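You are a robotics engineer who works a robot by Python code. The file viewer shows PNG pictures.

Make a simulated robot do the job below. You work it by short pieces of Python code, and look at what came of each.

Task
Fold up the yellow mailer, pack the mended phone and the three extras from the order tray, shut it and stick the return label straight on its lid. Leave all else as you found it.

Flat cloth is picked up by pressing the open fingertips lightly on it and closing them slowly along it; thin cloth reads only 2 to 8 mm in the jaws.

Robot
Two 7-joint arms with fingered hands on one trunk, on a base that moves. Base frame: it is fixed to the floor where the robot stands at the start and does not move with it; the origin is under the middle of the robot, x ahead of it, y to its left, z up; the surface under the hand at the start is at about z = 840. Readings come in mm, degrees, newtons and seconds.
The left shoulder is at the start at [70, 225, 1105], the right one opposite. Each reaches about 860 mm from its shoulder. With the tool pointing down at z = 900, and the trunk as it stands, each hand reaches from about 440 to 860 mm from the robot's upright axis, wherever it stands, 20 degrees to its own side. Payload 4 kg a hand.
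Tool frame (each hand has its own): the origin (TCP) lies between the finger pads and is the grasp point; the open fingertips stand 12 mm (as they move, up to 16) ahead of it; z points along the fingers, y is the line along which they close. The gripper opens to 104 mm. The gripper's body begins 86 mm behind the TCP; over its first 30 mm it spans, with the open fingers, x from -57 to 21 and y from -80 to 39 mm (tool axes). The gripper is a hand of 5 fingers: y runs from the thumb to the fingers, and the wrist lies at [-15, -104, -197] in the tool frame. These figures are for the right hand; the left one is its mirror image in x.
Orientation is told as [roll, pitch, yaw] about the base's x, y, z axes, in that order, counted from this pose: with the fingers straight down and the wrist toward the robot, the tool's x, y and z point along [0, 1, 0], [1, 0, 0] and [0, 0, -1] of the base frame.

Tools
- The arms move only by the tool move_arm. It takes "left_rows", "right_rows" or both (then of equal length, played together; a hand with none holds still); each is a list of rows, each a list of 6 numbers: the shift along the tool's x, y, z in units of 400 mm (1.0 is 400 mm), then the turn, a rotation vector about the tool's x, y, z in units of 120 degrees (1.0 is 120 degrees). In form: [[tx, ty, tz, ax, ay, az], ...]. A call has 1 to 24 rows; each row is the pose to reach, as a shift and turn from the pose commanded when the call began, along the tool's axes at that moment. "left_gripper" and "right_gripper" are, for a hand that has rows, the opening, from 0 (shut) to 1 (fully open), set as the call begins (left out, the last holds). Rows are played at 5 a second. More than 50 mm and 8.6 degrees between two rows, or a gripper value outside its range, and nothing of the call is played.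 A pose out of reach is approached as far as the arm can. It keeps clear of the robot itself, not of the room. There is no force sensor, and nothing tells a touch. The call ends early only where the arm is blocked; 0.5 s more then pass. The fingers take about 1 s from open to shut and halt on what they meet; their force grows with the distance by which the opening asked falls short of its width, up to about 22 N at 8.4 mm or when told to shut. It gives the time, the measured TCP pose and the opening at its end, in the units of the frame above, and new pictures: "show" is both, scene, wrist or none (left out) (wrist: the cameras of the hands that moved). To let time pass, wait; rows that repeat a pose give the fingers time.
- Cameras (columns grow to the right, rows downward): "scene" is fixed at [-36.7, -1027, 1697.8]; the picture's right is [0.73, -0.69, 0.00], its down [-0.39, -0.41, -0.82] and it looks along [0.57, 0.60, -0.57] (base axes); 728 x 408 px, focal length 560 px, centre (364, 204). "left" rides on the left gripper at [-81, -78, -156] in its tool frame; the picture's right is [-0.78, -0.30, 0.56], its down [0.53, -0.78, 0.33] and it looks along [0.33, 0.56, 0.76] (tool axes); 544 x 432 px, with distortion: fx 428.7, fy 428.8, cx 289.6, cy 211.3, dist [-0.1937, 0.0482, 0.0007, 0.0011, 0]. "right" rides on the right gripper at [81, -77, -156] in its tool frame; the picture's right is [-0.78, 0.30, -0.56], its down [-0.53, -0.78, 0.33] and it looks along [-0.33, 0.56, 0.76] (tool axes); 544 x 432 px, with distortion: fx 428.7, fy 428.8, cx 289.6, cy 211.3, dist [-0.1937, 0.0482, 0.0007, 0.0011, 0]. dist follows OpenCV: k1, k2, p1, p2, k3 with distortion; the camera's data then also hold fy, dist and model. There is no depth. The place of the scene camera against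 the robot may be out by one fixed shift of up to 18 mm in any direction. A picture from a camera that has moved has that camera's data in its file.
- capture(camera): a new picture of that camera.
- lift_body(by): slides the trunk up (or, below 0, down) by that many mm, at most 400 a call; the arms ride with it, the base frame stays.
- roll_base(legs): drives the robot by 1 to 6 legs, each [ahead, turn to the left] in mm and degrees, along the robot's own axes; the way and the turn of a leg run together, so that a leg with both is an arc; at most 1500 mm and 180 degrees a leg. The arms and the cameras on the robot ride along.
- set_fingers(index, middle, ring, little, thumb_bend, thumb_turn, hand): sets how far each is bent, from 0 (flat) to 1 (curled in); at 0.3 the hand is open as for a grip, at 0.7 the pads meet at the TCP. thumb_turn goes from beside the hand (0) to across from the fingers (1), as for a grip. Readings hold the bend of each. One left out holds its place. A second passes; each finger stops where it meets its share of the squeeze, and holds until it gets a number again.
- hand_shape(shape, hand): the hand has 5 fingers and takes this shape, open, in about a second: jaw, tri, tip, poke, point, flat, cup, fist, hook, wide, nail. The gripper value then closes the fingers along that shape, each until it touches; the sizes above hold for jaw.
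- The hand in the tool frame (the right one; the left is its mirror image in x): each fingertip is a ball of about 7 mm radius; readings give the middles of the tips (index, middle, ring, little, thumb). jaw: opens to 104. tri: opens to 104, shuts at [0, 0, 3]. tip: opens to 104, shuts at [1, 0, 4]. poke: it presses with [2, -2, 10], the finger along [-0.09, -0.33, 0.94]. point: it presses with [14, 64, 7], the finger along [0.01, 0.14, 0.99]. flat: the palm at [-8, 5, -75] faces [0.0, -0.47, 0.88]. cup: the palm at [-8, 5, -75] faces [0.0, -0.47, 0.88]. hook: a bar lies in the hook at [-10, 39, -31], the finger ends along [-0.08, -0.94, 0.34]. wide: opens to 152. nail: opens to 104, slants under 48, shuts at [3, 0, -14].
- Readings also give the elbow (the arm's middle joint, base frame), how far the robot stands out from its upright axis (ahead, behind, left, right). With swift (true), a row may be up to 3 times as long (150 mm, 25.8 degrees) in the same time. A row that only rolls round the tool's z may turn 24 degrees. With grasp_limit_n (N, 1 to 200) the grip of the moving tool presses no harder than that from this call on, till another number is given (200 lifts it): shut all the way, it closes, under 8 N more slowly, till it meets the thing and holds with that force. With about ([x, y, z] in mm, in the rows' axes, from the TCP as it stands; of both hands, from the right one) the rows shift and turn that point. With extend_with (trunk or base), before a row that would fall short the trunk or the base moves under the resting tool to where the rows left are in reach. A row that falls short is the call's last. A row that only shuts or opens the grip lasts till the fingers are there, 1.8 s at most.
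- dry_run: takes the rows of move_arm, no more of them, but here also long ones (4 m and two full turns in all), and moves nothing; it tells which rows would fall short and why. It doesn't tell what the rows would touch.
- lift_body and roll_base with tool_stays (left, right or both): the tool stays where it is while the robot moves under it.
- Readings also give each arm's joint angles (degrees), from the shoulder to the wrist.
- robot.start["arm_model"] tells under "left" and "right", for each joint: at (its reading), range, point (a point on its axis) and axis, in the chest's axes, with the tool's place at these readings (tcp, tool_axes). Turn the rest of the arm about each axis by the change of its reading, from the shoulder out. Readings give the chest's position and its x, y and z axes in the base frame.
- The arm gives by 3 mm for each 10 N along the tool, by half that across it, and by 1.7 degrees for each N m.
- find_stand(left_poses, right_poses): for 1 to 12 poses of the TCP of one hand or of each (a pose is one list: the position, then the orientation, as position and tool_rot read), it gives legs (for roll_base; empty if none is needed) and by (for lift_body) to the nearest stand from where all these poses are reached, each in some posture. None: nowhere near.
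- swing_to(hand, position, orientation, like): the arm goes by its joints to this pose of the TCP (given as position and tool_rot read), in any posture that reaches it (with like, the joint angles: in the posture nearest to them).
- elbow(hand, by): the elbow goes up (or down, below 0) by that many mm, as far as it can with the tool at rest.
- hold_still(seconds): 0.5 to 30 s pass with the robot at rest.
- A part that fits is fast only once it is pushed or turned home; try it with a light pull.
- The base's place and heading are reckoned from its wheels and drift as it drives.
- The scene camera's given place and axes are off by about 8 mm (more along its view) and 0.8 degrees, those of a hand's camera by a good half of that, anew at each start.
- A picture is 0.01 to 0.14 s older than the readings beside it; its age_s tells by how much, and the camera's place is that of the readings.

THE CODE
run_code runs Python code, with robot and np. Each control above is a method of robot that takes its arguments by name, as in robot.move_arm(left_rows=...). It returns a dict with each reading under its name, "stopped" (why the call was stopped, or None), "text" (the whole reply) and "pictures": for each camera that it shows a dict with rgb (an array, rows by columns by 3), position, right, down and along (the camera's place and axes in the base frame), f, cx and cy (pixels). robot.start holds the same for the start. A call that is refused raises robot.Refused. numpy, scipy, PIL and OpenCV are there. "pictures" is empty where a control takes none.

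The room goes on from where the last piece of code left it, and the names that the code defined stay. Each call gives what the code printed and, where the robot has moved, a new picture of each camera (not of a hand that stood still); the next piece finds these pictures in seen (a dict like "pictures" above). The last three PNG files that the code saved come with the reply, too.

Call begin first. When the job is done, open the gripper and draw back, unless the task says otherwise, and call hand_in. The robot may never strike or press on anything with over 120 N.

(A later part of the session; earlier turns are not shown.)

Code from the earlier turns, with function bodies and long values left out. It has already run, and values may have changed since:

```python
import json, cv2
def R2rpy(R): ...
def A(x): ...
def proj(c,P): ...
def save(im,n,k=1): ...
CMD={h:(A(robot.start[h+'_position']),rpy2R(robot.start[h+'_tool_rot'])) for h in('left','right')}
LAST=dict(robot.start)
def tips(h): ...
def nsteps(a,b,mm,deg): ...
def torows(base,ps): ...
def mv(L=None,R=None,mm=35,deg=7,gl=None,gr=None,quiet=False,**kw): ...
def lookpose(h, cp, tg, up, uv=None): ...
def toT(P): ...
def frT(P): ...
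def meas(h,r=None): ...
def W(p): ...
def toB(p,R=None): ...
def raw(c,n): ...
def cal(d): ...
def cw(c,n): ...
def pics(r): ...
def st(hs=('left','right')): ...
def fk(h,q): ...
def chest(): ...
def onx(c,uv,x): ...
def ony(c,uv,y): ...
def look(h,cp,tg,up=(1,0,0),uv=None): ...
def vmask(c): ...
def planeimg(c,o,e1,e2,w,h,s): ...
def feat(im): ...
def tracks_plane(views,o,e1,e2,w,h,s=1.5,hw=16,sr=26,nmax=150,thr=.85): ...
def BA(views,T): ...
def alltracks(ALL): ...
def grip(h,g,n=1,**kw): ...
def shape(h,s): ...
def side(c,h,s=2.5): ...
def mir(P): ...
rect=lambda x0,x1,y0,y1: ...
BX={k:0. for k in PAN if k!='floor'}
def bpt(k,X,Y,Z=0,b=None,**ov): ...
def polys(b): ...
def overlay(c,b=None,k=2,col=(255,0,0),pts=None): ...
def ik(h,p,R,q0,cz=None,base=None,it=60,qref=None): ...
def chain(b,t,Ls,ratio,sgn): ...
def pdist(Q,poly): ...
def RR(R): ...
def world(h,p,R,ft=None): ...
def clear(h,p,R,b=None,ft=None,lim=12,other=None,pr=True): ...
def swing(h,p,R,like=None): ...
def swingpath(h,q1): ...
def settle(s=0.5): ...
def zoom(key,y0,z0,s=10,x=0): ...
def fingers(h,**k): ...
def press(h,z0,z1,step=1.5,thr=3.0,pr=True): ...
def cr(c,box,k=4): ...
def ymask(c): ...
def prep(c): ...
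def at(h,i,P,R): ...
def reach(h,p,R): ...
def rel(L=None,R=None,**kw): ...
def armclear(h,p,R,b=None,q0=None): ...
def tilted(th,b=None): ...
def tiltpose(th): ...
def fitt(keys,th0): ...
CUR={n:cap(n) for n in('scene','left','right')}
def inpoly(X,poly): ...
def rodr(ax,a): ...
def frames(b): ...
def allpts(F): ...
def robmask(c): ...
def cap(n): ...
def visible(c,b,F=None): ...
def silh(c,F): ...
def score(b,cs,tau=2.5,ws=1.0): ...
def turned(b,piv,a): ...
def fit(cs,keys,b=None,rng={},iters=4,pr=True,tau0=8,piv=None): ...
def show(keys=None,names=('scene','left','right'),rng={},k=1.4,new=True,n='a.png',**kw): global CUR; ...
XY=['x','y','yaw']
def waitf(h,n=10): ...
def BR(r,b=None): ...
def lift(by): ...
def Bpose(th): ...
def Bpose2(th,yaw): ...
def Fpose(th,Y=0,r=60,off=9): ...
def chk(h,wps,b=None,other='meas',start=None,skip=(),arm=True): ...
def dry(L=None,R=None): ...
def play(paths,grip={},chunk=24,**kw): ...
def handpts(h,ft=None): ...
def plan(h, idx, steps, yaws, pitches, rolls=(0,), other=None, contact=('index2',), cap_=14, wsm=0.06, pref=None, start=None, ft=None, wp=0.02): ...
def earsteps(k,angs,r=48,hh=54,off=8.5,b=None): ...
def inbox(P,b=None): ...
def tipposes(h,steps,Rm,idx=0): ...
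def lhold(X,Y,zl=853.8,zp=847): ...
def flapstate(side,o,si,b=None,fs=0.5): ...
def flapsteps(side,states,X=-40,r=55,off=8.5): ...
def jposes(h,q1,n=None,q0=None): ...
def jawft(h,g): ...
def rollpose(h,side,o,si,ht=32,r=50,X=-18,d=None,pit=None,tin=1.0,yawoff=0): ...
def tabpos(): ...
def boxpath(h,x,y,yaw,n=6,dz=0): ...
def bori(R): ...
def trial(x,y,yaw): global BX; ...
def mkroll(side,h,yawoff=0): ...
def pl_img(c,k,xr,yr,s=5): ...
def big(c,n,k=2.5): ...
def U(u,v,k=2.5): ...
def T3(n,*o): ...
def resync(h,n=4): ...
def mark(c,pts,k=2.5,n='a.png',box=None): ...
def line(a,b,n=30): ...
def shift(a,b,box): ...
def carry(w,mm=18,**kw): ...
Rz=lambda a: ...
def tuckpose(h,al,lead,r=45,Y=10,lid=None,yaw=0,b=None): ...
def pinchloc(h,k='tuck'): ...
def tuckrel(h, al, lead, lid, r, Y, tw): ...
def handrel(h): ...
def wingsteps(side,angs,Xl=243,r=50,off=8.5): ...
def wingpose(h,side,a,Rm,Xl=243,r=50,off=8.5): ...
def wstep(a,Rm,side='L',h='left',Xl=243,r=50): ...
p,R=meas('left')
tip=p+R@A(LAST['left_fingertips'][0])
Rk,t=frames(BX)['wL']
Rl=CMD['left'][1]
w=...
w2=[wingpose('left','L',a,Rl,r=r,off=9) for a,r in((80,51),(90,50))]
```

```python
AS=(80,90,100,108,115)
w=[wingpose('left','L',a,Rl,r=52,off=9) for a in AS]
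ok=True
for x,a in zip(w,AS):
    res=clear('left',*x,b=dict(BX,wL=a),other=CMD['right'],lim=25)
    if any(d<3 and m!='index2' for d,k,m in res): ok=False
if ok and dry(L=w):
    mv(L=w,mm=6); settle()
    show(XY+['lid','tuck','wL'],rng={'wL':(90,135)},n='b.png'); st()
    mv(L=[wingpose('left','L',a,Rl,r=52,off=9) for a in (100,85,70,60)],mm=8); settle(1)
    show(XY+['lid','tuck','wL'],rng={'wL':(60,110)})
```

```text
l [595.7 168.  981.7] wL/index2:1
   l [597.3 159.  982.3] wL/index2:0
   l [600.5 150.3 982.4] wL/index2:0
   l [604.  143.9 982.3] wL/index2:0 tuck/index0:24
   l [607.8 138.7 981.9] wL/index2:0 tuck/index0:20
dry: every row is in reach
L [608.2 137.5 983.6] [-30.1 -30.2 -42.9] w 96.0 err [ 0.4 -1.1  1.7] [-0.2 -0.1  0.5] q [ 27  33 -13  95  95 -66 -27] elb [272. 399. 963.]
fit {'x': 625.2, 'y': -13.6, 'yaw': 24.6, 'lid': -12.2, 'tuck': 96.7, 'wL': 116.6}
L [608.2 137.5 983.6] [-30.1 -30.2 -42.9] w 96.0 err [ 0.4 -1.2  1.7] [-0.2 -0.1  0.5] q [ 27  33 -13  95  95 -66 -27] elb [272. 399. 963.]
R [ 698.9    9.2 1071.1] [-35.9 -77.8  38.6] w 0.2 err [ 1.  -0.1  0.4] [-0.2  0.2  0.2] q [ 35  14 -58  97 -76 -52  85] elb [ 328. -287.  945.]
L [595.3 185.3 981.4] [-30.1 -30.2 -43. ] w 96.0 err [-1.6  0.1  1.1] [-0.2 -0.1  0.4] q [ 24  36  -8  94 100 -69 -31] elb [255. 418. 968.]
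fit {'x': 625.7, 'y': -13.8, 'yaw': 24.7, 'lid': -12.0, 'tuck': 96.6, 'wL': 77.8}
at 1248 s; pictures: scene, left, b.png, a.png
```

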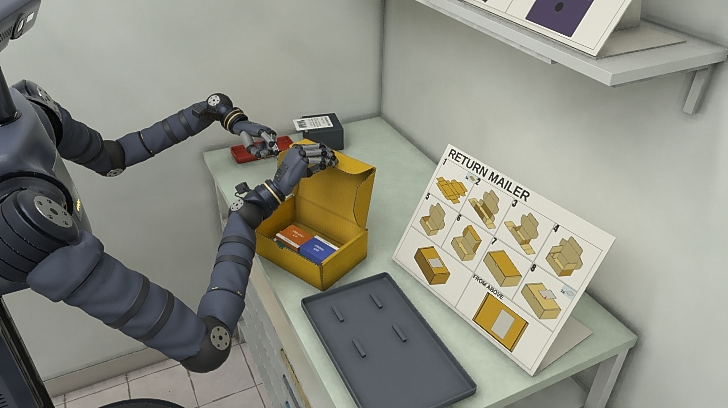

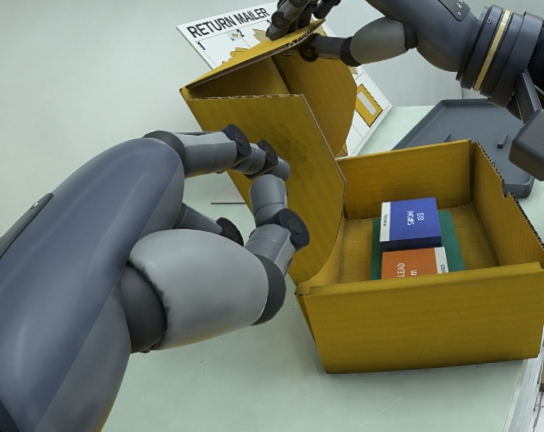

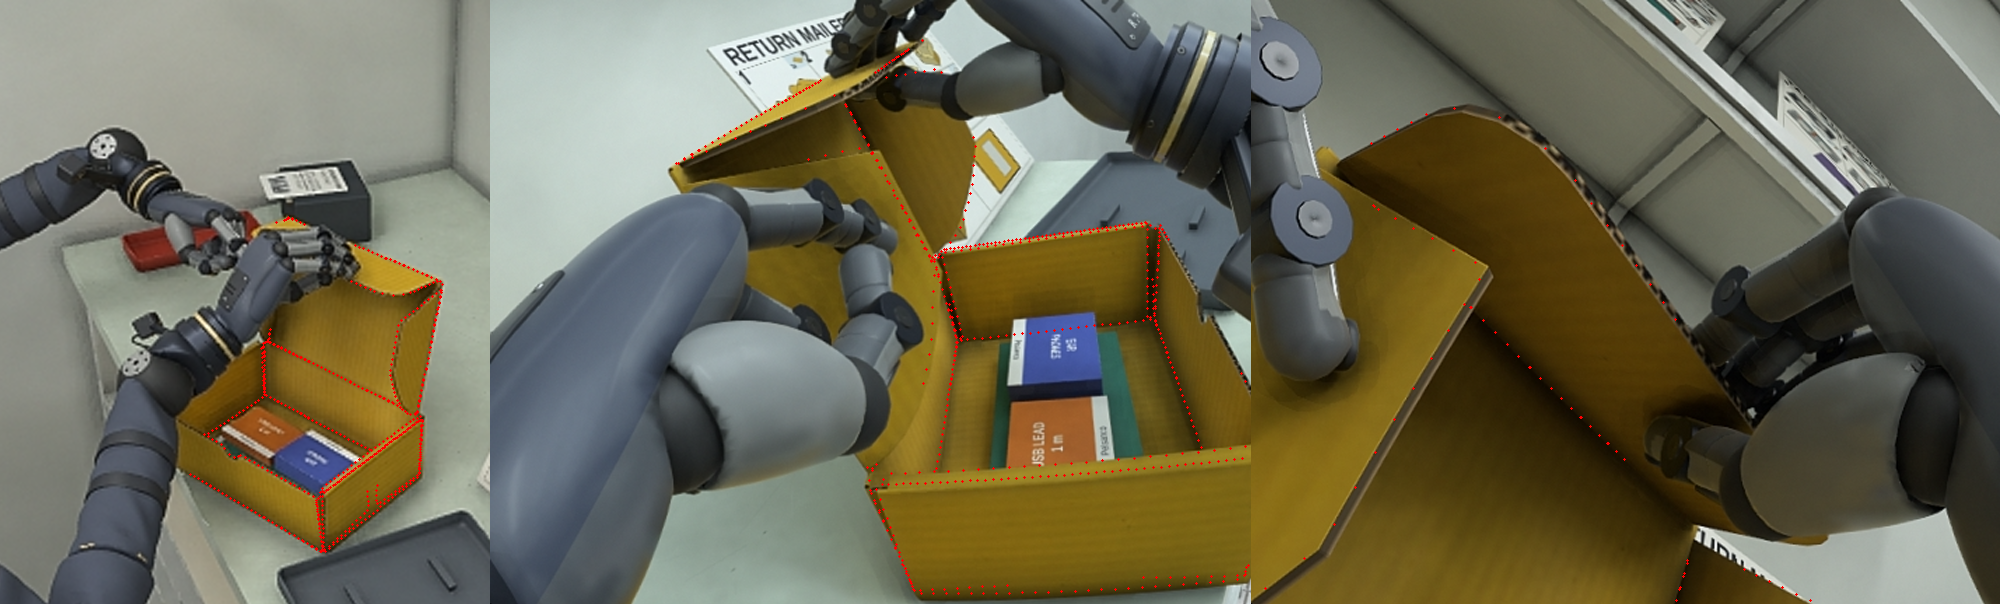

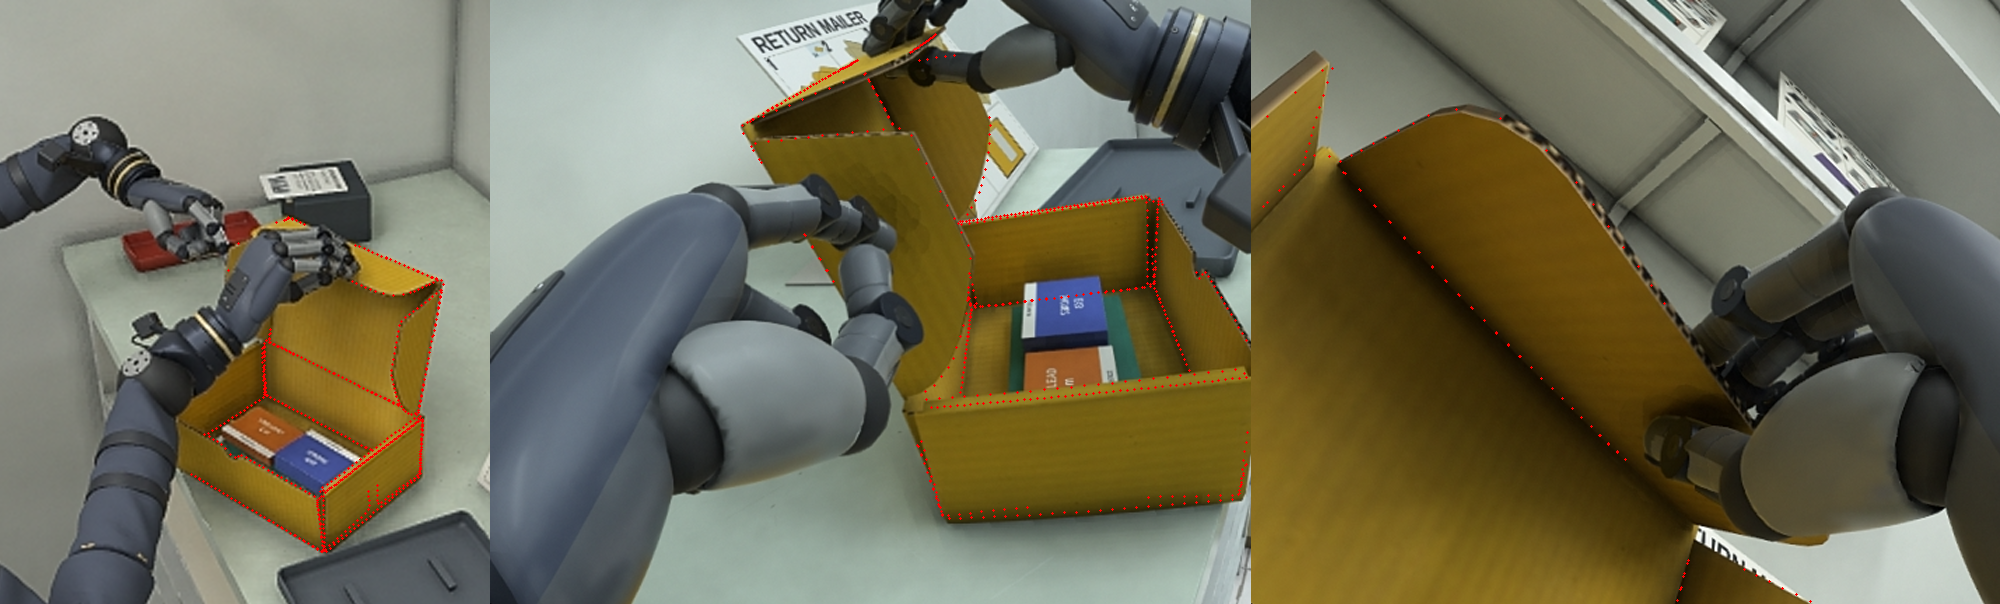

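```python
AS=(75,90,105,116,125.5)
w=[wingpose('left','L',a,Rl,r=52,off=9) for a in AS]
res=clear('left',*w[-1],b=dict(BX,wL=126),other=CMD['right'],lim=25)
if not any(d<3 and m!='index2' for d,k,m in res) and dry(L=w):
    mv(L=w,mm=7); settle()
    show(XY+['lid','tuck','wL'],rng={'wL':(100,140)},n='b.png'); st()
    mv(L=[wingpose('left','L',a,Rl,r=52,off=9) for a in (110,95,80,68)],mm=8); settle(1)
    show(XY+['lid','tuck','wL','wR'],rng={'wL':(60,110)})
```

```text
l [614.5 130.6 982. ] wL/index2:1 tuck/index0:16
dry: every row is in reach
L [614.3 132.8 981.6] [-30.1 -30.4 -42.9] w 96.0 err [-0.2  2.2 -0.4] [-0.3 -0.2  0.5] q [ 28  31 -14  94  94 -66 -27] elb [281. 392. 961.]
fit {'x': 626.2, 'y': -13.3, 'yaw': 24.7, 'lid': -12.0, 'tuck': 96.7, 'wL': 130.3}
L [614.2 132.7 982. ] [-30.  -30.3 -43.1] w 96.0 err [-0.3  2.2  0. ] [-0.2 -0.2  0.4] q [ 28  31 -14  94  94 -66 -27] elb [281. 392. 961.]
R [ 698.9    9.4 1071.1] [-35.8 -77.7  38.7] w 0.3 err [0.9 0.1 0.4] [-0.3  0.3  0.4] q [ 35  14 -58  97 -76 -52  85] elb [ 328. -287.  945.]
L [596.4 178.7 980.9] [-30.  -30.1 -43. ] w 96.0 err [ 0.9 -0.3  0.3] [-0.1 -0.1  0.5] q [ 24  36  -8  95 100 -69 -30] elb [255. 419. 966.]
fit {'x': 624.9, 'y': -14.1, 'yaw': 25.0, 'lid': -12.4, 'tuck': 96.9, 'wL': 85.6, 'wR': 88.3}
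at 1255 s; pictures: scene, left, b.png, a.png
```

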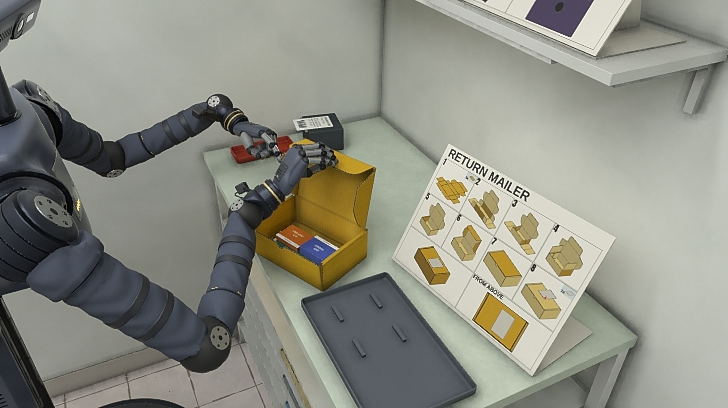

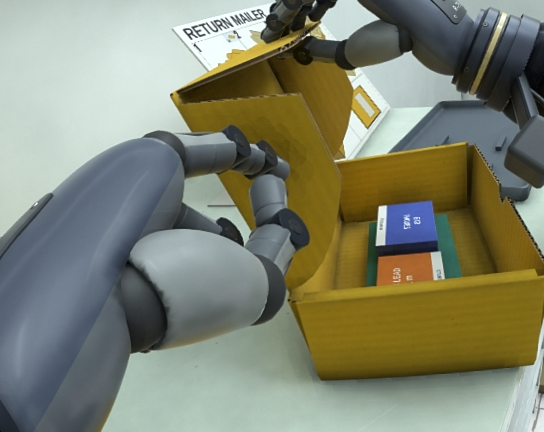

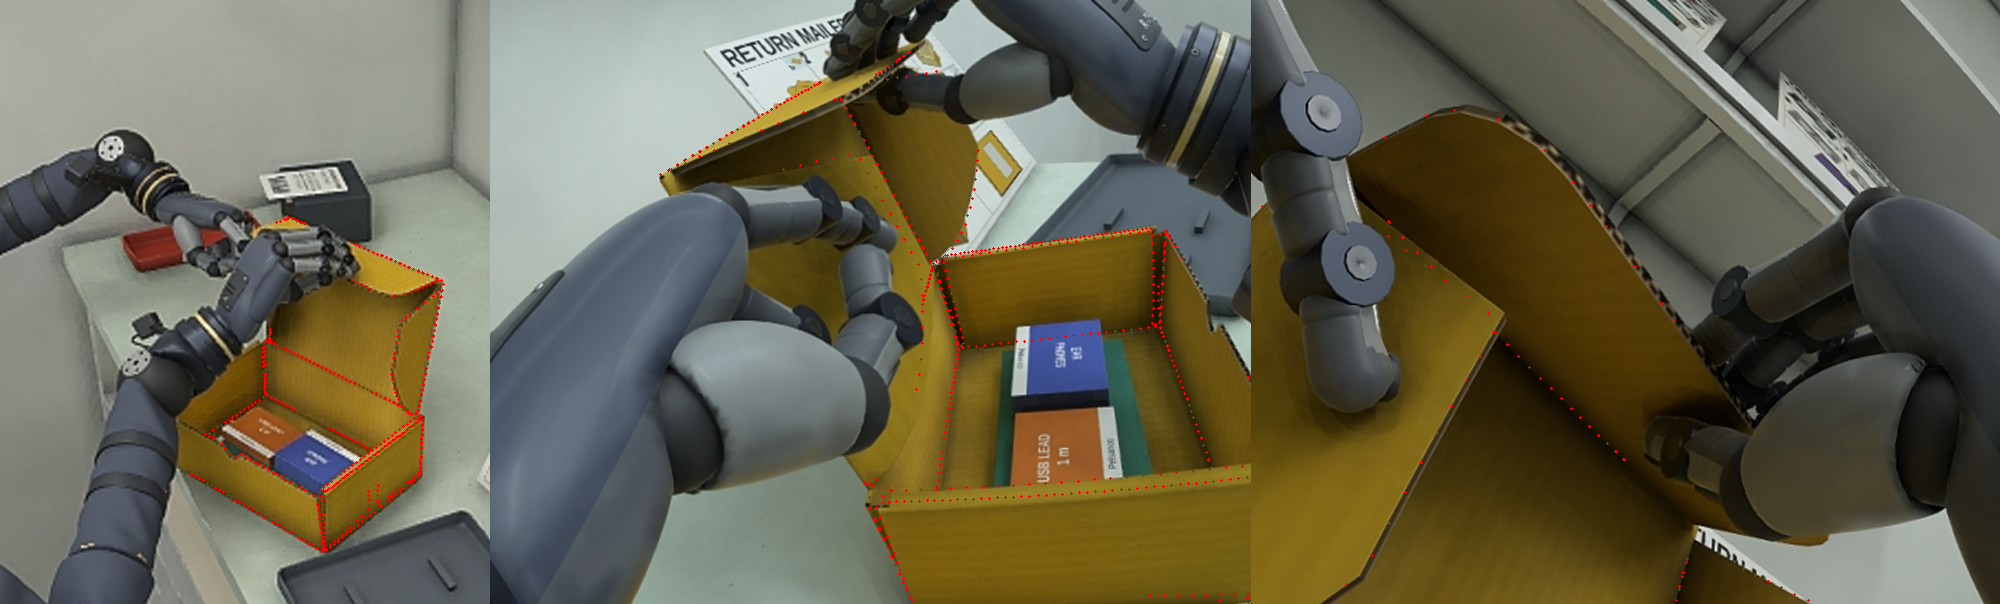

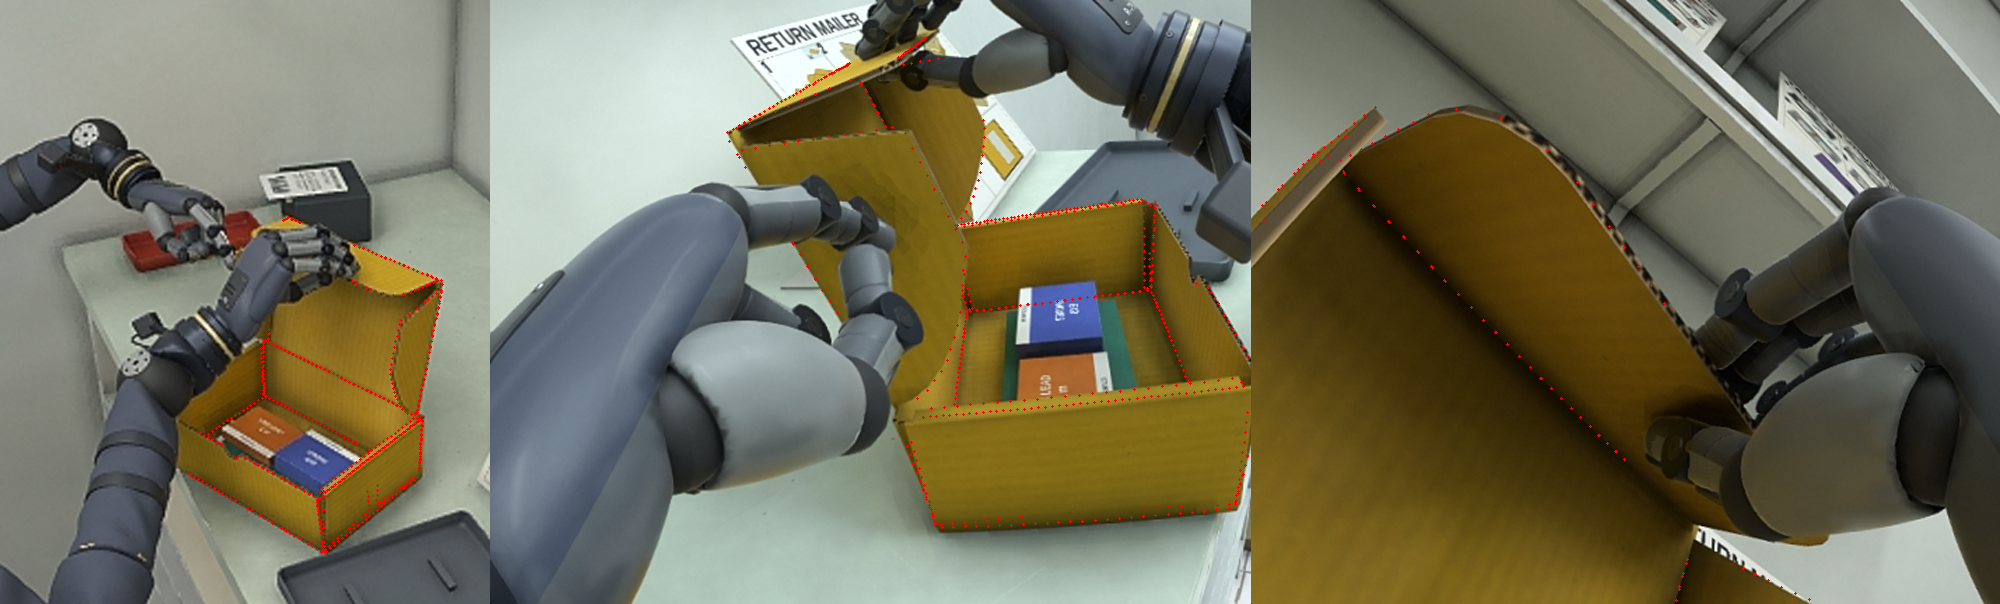

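```python
AS=(85,100,115,124,130)
w=[wingpose('left','L',a,Rl,r=52,off=9) for a in AS]
res=clear('left',*w[-1],b=dict(BX,wL=130),other=CMD['right'],lim=25)
if not any(d<3 and m!='index2' for d,k,m in res):
    mv(L=w,mm=7); settle()
    mv(L=[wingpose('left','L',a,Rl,r=52,off=9) for a in (115,100,85,68)],mm=8); settle(1)
    show(XY+['lid','tuck','wL','wR'],rng={'wL':(70,110)})
```

```text
l [616.4 128.1 981.7] wL/index2:1 tuck/index0:14
L [614.3 128.7 982.7] [-30.2 -30.2 -43. ] w 0.0 err [-2.   0.6  1. ] [-0.3 -0.   0.4] q [ 28  31 -14  94  94 -66 -26] elb [282. 394. 959.]
L [593.8 179.  982.5] [-30.  -30.1 -43.1] w 95.8 err [-0.3 -0.1  0.9] [-0.1 -0.1  0.4] q [ 24  36  -8  95 100 -69 -30] elb [252. 418. 964.]
fit {'x': 626.3, 'y': -12.5, 'yaw': 24.5, 'lid': -11.6, 'tuck': 97.1, 'wL': 91.8, 'wR': 87.9}
at 1261 s; pictures: scene, a.png
```

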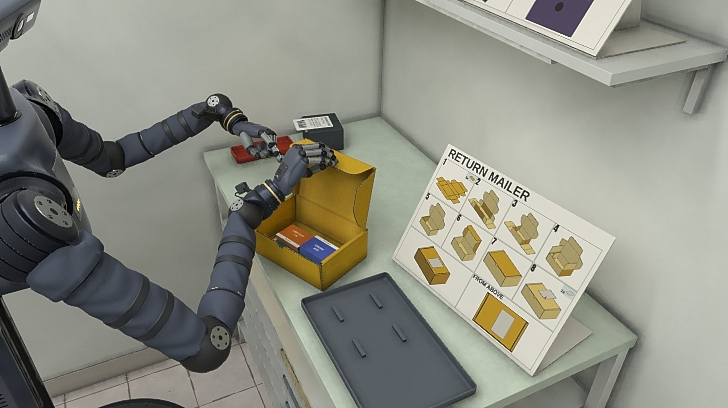

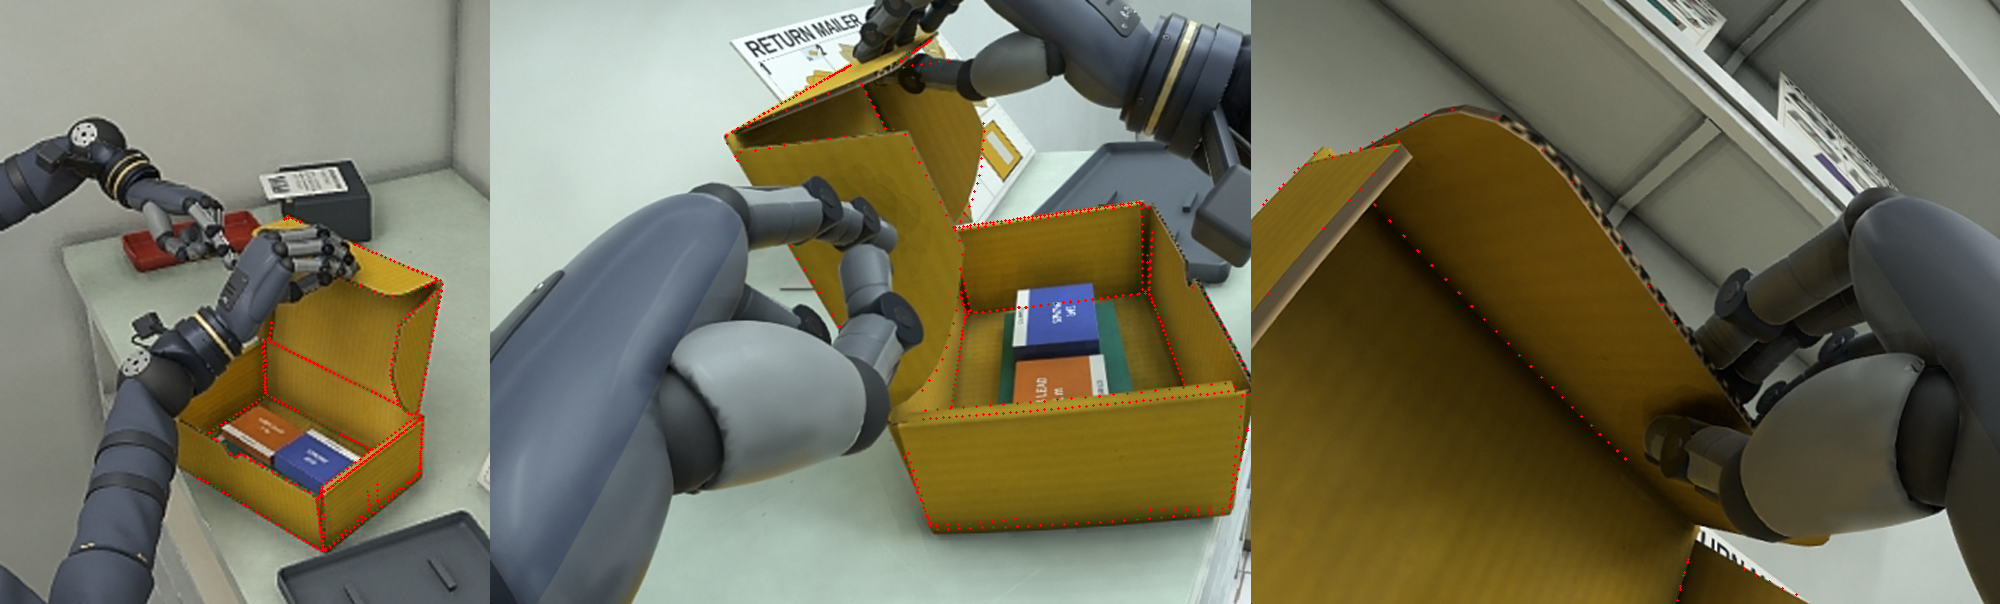

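```python
PP=meas('right')[0]+meas('right')[1]@A([0,-2,3]); PL=pinchloc('right'); print(PP,PL)
def boxfor(yaw,lid,tuck):
    b=dict(BX,yaw=yaw,lid=lid,tuck=tuck,pitch=0,roll=0); d=PP-bpt('tuck',PL[0],PL[1],0,b=b); b['x']+=d[0]; b['y']+=d[1]; return b,d[2]
S=[]
for s in (0,.25,.5,.75,1):
    b,dz=boxfor(BX['yaw']+(6-BX['yaw'])*s,BX['lid']+(0-BX['lid'])*s,BX['tuck']+(85-BX['tuck'])*s); print(round(b['x']),round(b['y']),round(dz,1))
    S.append((bpt('F',-77-42,80,-8.5,b=b),b,('F',)))
S=[(bpt('F',-77-42,80,-30),dict(BX),())]+S
PF=plan('left',0,S,yaws=range(-70,1,10),pitches=range(-60,11,10),rolls=(-30,-15,0,15),other=CMD['right'])
```

```text
[ 701.4    9.3 1068.6] [343.8 -10.8   1.4]
625 -14 -0.8
630 -5 -2.6
636 3 -4.1
643 9 -5.2
651 15 -5.9
0 (15, -60, -40) [462  37 828]  |q [-35 -10 -21 106  13  26 -40] e 0 [-40 156 928]
1 (15, -60, -40) [481  44 831] F/index2:-0 |q [-32 -11 -20 106  13  23 -40] e 0 [-28 157 921]
2 (15, -60, -40) [489  62 831] F/index2:-0 |q [-31  -9 -18 107  14  22 -38] e 0 [-23 167 916]
3 (15, -60, -40) [499  79 831] F/index2:-0 table/thumb1:13 |q [-30  -7 -16 107  15  20 -37] e 0 [-16 177 910]
4 (15, -50, -40) [503  96 838] F/index2:-0 table/thumb1:13 |q [-32 -13 -12 116  15   2 -42] e 0 [-22 148 920]
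5 (15, -40, -40) [509 112 846] F/index2:-0 |q [-30 -21  -6 124  11 -18 -45] e 0 [ -8 103 928]
at 1261 s; pictures: none, as the robot has not moved
```

```python
PF=plan('left',0,S,yaws=range(-90,-39,10),pitches=range(-30,11,10),rolls=(-30,-15,0,15,30),other=CMD['right'],pref=(15,-20,-60))
```

```text
0 (30, -30, -60) [452  58 856]  |q [-33  -3 -28 130 -33 -30 -11] e 0 [-33 198 917]
1 (30, -30, -60) [470  66 858] F/index2:-0 |q [-29  -1 -26 130 -30 -32 -11] e 0 [-12 207 905]
2 (30, -30, -60) [479  84 858] F/index2:-0 |q [-27   2 -24 130 -26 -33 -10] e 0 [ -2 226 900]
3 (30, -30, -60) [489 100 858] F/index2:-0 |q [-25   5 -22 130 -22 -34 -10] e 0 [  9 244 896]
4 (30, -30, -60) [501 115 858] F/index2:-0 |q [-22   8 -20 130 -19 -35  -9] e 0 [ 22 260 893]
5 (30, -30, -60) [514 129 858] F/index2:-0 |q [-20  10 -19 129 -15 -36  -9] e 0 [ 36 274 891]
at 1261 s; pictures: none, as the robot has not moved
```

```python
S=[]
for s in (0,.25,.5,.75,1):
    b,dz=boxfor(BX['yaw']+(4-BX['yaw'])*s,BX['lid']+(-9-BX['lid'])*s,BX['tuck']+(95-BX['tuck'])*s); print(round(b['x']),round(b['y']),round(dz,1))
    S.append((bpt('floor',-48,101.5,64,b=b),b,('iL','sL')))
S=[(bpt('floor',-48,92,105),dict(BX),()),(bpt('floor',-48,92,64),dict(BX),())]+S
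PF=plan('left',0,S,yaws=range(-90,-19,10),pitches=range(-30,31,10),rolls=(-30,-15,0,15,30),other=CMD['right'],pref=(0,0,-50))
```

```text
625 -14 -0.8
625 -6 -1.1
625 1 -1.4
626 8 -1.7
628 15 -2.0
0 (-30, -20, -90) [531 108 919] OTHER(-20)cam/index0:-1 |q [ 29  32 -23  92  99 -81 -35] e 0 [283 390 963]
1 (-30, 10, -80) [518 110 911] OTHER(-20)cam/palm:6 oL/thumb2:6 sL/thumb2:6 iL/thumb2:8 |q [ 40  34 -36  97  82 -88  -1] e 0 [320 398 997]
2 (-30, 10, -80) [513 118 911] iL/index2:1 sL/index1:3 eFL/index2:5 OTHER(-20)cam/palm:6 |q [ 39  35 -36  99  83 -88  -2] e 0 [314 405 998]
3 (-15, 0, -80) [521 133 903] sL/index1:1 iL/index1:1 OTHER(-20)cam/palm:3 eFL/index2:5 |q [ 32  41 -33 109  75 -77  -9] e 0 [278 433 995]
4 (0, 0, -80) [529 148 907] OTHER(-20)cam/palm:-1 iL/index2:1 sL/index1:2 eFL/index2:5 |q [ 31  44 -35 117  62 -74  -8] e 0 [ 270  446 1003]
5 (0, 0, -80) [538 161 907] iL/index2:1 sL/index1:2 eFL/index2:5 oL/thumb2:7 |q [ 32  45 -34 115  65 -74 -11] e 0 [ 269  450 1007]
6 (0, 0, -80) [549 173 907] iL/index2:1 sL/index1:2 eFL/index2:5 oL/thumb2:6 |q [ 32  46 -33 113  66 -73 -13] e 1 [ 270  452 1011]
at 1261 s; pictures: none, as the robot has not moved
```

```python
print([(j['range']) for j in robot.start['arm_model']['right']['joints']] if 'joints' in robot.start['arm_model']['right'] else robot.start['arm_model']['right'])
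BX.update(pitch=0,roll=0); show(XY+['B','F','lid','tuck'],new=False)
B0=dict(BX); Rt0,tt0=frames(B0)['tuck']; pR,RR0=CMD['right']
def lidpose(lid,tuck,dx=0,dy=0,dz=0,dyaw=0):
    d=BR([0,0,0],B0)@A([dy,dx,0]); b=dict(B0,lid=lid,tuck=tuck,x=B0['x']+d[0],y=B0['y']+d[1],yaw=B0['yaw']+dyaw)
    Rt,tt=frames(b)['tuck']; return (tt+Rt@Rt0.T@(pR-tt0)+A([0,0,dz]),Rt@Rt0.T@RR0),b
LP=[lidpose(*a) for a in ((-5,90,0),(5,80,0),(15,72,0),(25,66,8),(35,62,18),(45,60,28))]
for w,b in LP:
    print(w[0].round(),R2rpy(w[1]).round(),round(b['x']),round(b['y'])); clear('right',*w,b=b,other=CMD['left'],lim=15)
chk('right',[w for w,b in LP],skip=('tuck',)); dry(R=[w for w,b in LP])
```

```text
{'at': [61.56, 48.3, -25.29, 125.86, 60.93, -115.11, 47.52], 'range': [[-66.0, 170.0], [-23.0, 147.0], [-147.0, 147.0], [2.0, 144.0], [-164.0, 164.0], [-115.0, 115.0], [-172.0, 172.0]], 'point': [[69.8, -155.0, 0.1], [69.8, -225.0, 0.1], [127.7, -298.9, -31.3], [277.1, -465.7, -91.6], [318.1, -408.2, -19.0], [367.3, -267.5, 130.0], [400.4, -267.5, 86.0]], 'axis': [[0.0, -1.0, 0.0], [-0.4761, 0.0, -0.8794], [0.585, -0.7466, -0.3167], [-0.3903, -0.6015, 0.6971], [0.2335, 0.6677, 0.7069], [0.5889, -0.6756, 0.4436], [0.6016, -0.0002, -0.7988]], 'slides': [False, False, False, False, False, False, False], 'tcp': [471.7, -252.5, -67.3], 'tool_axes': [[0.0004, 1.0, 0.0], [1.0, -0.0004, -0.0003], [-0.0003, 0.0, -1.0]]}
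fit {'x': 626.4, 'y': -12.7, 'yaw': 24.5, 'B': 86.4, 'F': 85.8, 'lid': -10.1, 'tuck': 96.4}
[ 686.    4. 1074.] [-34. -77.  37.] 626 -13
   r [ 686.1    3.9 1074.2] tuck/ring2:-3
[ 662.   -7. 1076.] [-34. -77.  37.] 626 -13
   r [ 662.4   -6.9 1075.9] tuck/ring2:-3
[ 639.  -18. 1071.] [-36. -79.  39.] 626 -13
   r [ 638.7  -17.7 1071.5] tuck/ring2:-3
[ 623.  -25. 1061.] [-44. -83.  47.] 634 -9
   r [ 622.9  -24.8 1061.1] tuck/ring2:-3
[ 611.  -30. 1045.] [-95. -87.  98.] 643 -5
   r [ 610.8  -30.4 1044.9] tuck/ring2:-3
[ 601.  -35. 1023.] [ 179.  -82. -177.] 652 -1
   r [ 601.4  -34.6 1023.4] tuck/ring2:-3
chk r  ikerr 0 elbv -293 q [  25   21  -66   96 -108  -71  113]
dry: every row is in reach
at 1261 s; pictures: scene, a.png
```

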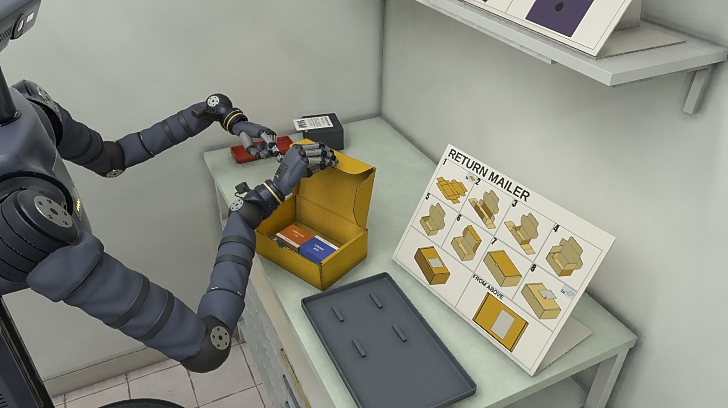

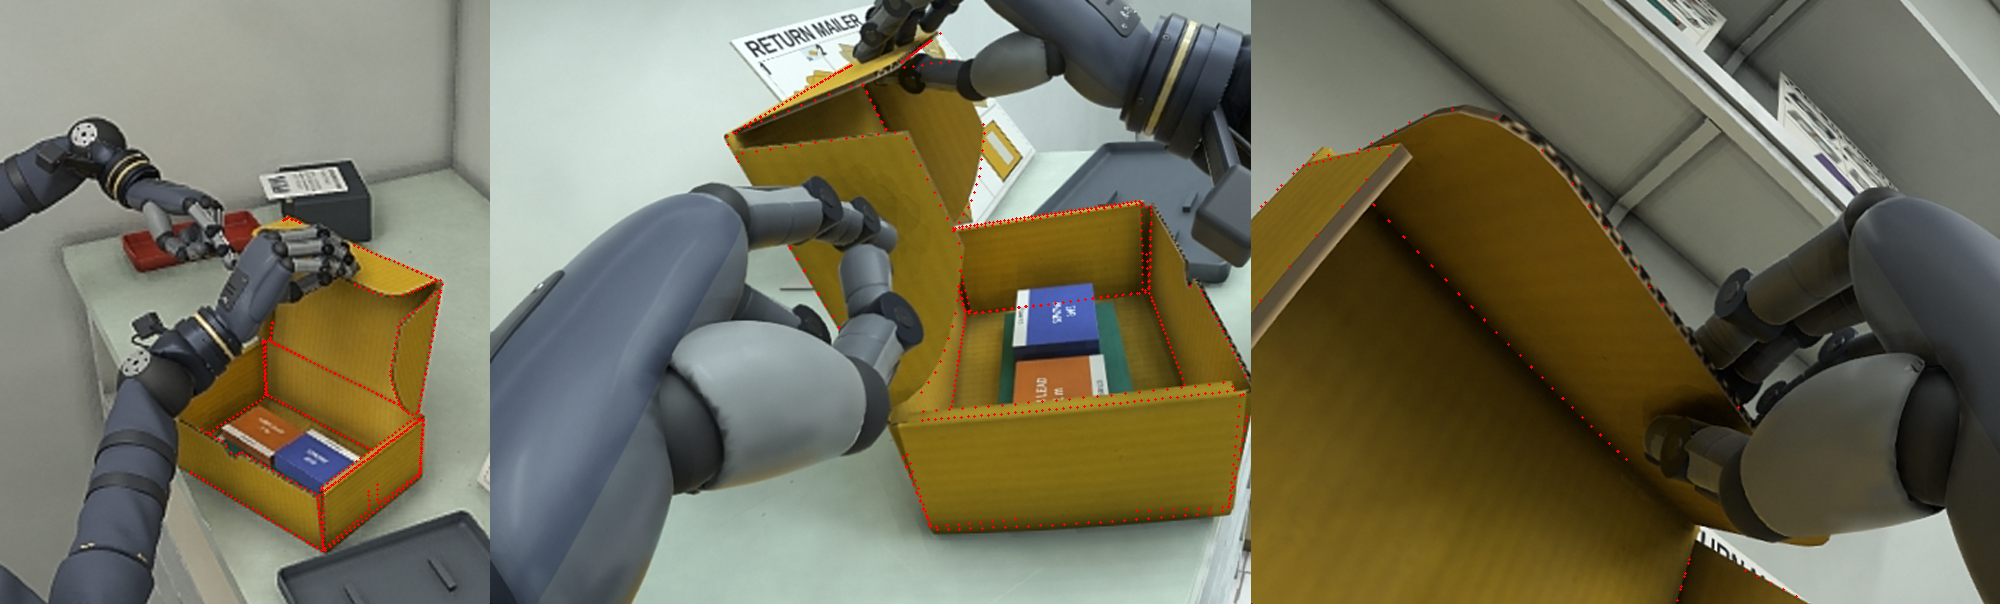

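```python
w=(CMD['left'][0]+A([-25,40,10]),CMD['left'][1]); chk('left',[w]); mv(L=w,mm=15)
mv(R=[w for w,b in LP[:3]],mm=6,deg=3); settle(); st(['right'])
BX.update(LP[2][1]); show(XY+['B','lid','tuck','wL','wR'],rng={'lid':(0,30)})
```

```text
chk l  ikerr 0 elbv 439 q [ 19  41  -2  97 105 -72 -31]
L [567.  216.9 992.6] [-30.  -30.1 -43.1] w 95.8 err [-2.1 -2.3  1. ] [-0.1 -0.1  0.4] q [ 18  41  -2  98 104 -72 -31] elb [228. 437. 975.]
R [ 638.3  -17.1 1070.5] [-37.8 -78.6  40.3] w 0.0 err [-0.3  0.6 -1. ] [-0.3 -0.  -0. ] q [ 29  20 -59 110 -77 -55  82] elb [ 296. -321.  931.]
R [ 638.4  -16.9 1070.5] [-37.8 -78.6  40.3] w 0.0 err [-0.3  0.8 -1. ] [-0.3 -0.  -0. ] q [ 29  20 -59 110 -77 -55  81] elb [ 296. -321.  931.]
fit {'x': 622.5, 'y': -12.4, 'yaw': 24.1, 'B': 89.5, 'lid': 7.8, 'tuck': 80.2, 'wL': 93.1, 'wR': 86.2}
at 1266 s; pictures: scene, right, left, a.png
```

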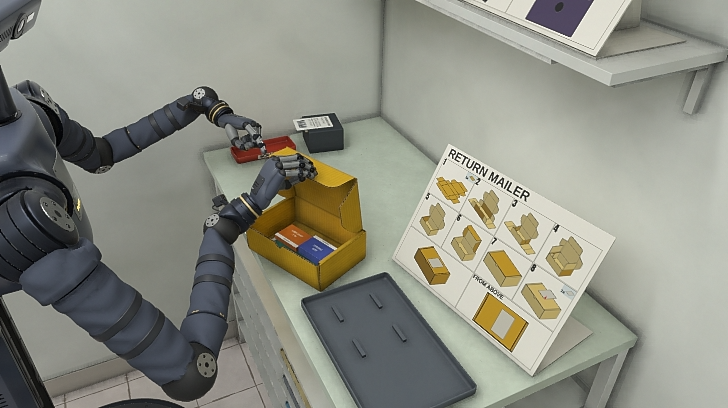

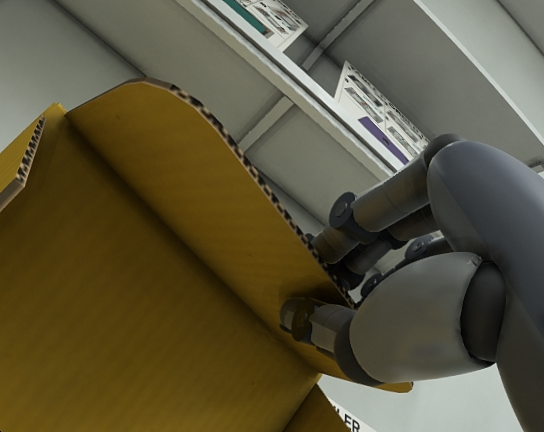

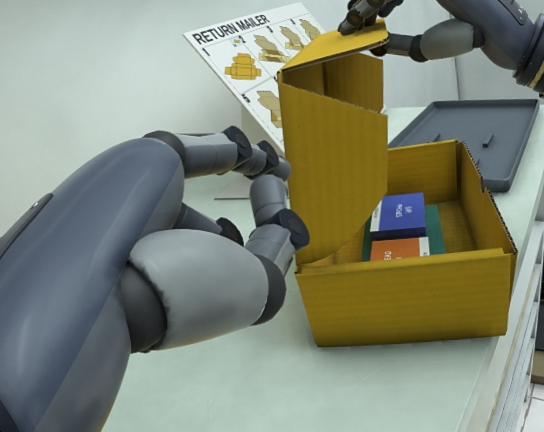

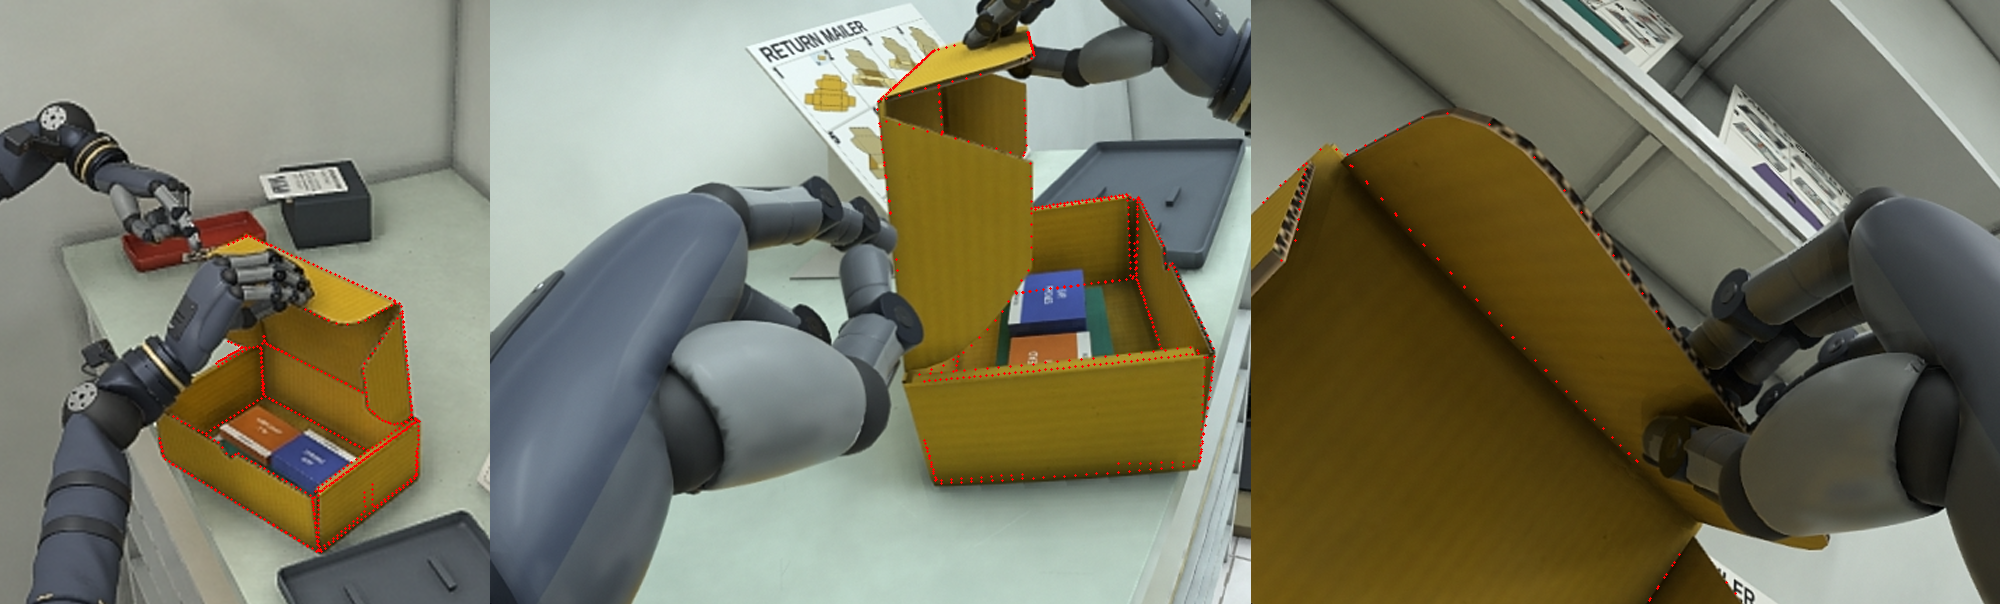

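```python
def rebase():
    global B0,Rt0,tt0,pR,RR0
    B0=dict(BX); Rt0,tt0=frames(B0)['tuck']; pR,RR0=CMD['right']
rebase(); print(pinchloc('right'),handrel('right'))
LP=[lidpose(*a) for a in ((14,75,1),(21,70,3),(28,66,6))]
for w,b in LP: print(w[0].round(),R2rpy(w[1]).round(),round(b['x']),round(b['y']))
mv(R=[w for w,b in LP],mm=5,deg=3); settle(); st(['right'])
BX.update(LP[-1][1]); show(XY+['B','lid','tuck','wL','wR','pitch'],rng={'lid':(10,40)})
def zoomat(c,P,hw,k):
    u=proj(c,A([P]))[0]; x0=int(max(0,u[0]-hw)); y0=int(max(0,u[1]-hw)); im=c['rgb'][y0:y0+2*hw,x0:x0+2*hw]
    im=cv2.resize(im,None,fx=k,fy=k,interpolation=cv2.INTER_CUBIC); o=np.zeros((int(2*hw*k),int(2*hw*k),3),np.uint8); o[:im.shape[0],:im.shape[1]]=im[:o.shape[0],:o.shape[1]]; return o
save(np.hstack([zoomat(CUR['scene'],bpt('floor',40,-110,85),40,10),zoomat(CUR['left'],bpt('floor',30,110,85),80,5)]),'b.png')
```

```text
[346.6 -11.8   1.6] [  7.8 -21.6  -4.7]
[ 625.  -24. 1068.] [-38. -80.  40.] 623 -12
[ 611.  -30. 1061.] [-42. -82.  44.] 625 -11
[ 598.  -36. 1051.] [-52. -84.  55.] 628 -10
R [ 597.9  -34.3 1050.9] [-50.6 -84.2  53.1] w 0.0 err [-0.4  1.4 -0.1] [-0.   0.2  0.1] q [ 23  24 -62 112 -91 -60  92] elb [ 260. -343.  926.]
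R [ 598.1  -34.1 1050.9] [-52.1 -84.2  54.4] w 0.0 err [-0.3  1.6 -0.1] [-0.1  0.1 -0.1] q [ 23  24 -62 112 -91 -60  92] elb [ 261. -344.  924.]
fit {'x': 619.3, 'y': -14.0, 'yaw': 22.8, 'B': 89.6, 'lid': 23.9, 'tuck': 75.8, 'wL': 91.0, 'wR': 87.1, 'pitch': -0.5}
at 1269 s; pictures: scene, right, a.png, b.png
```

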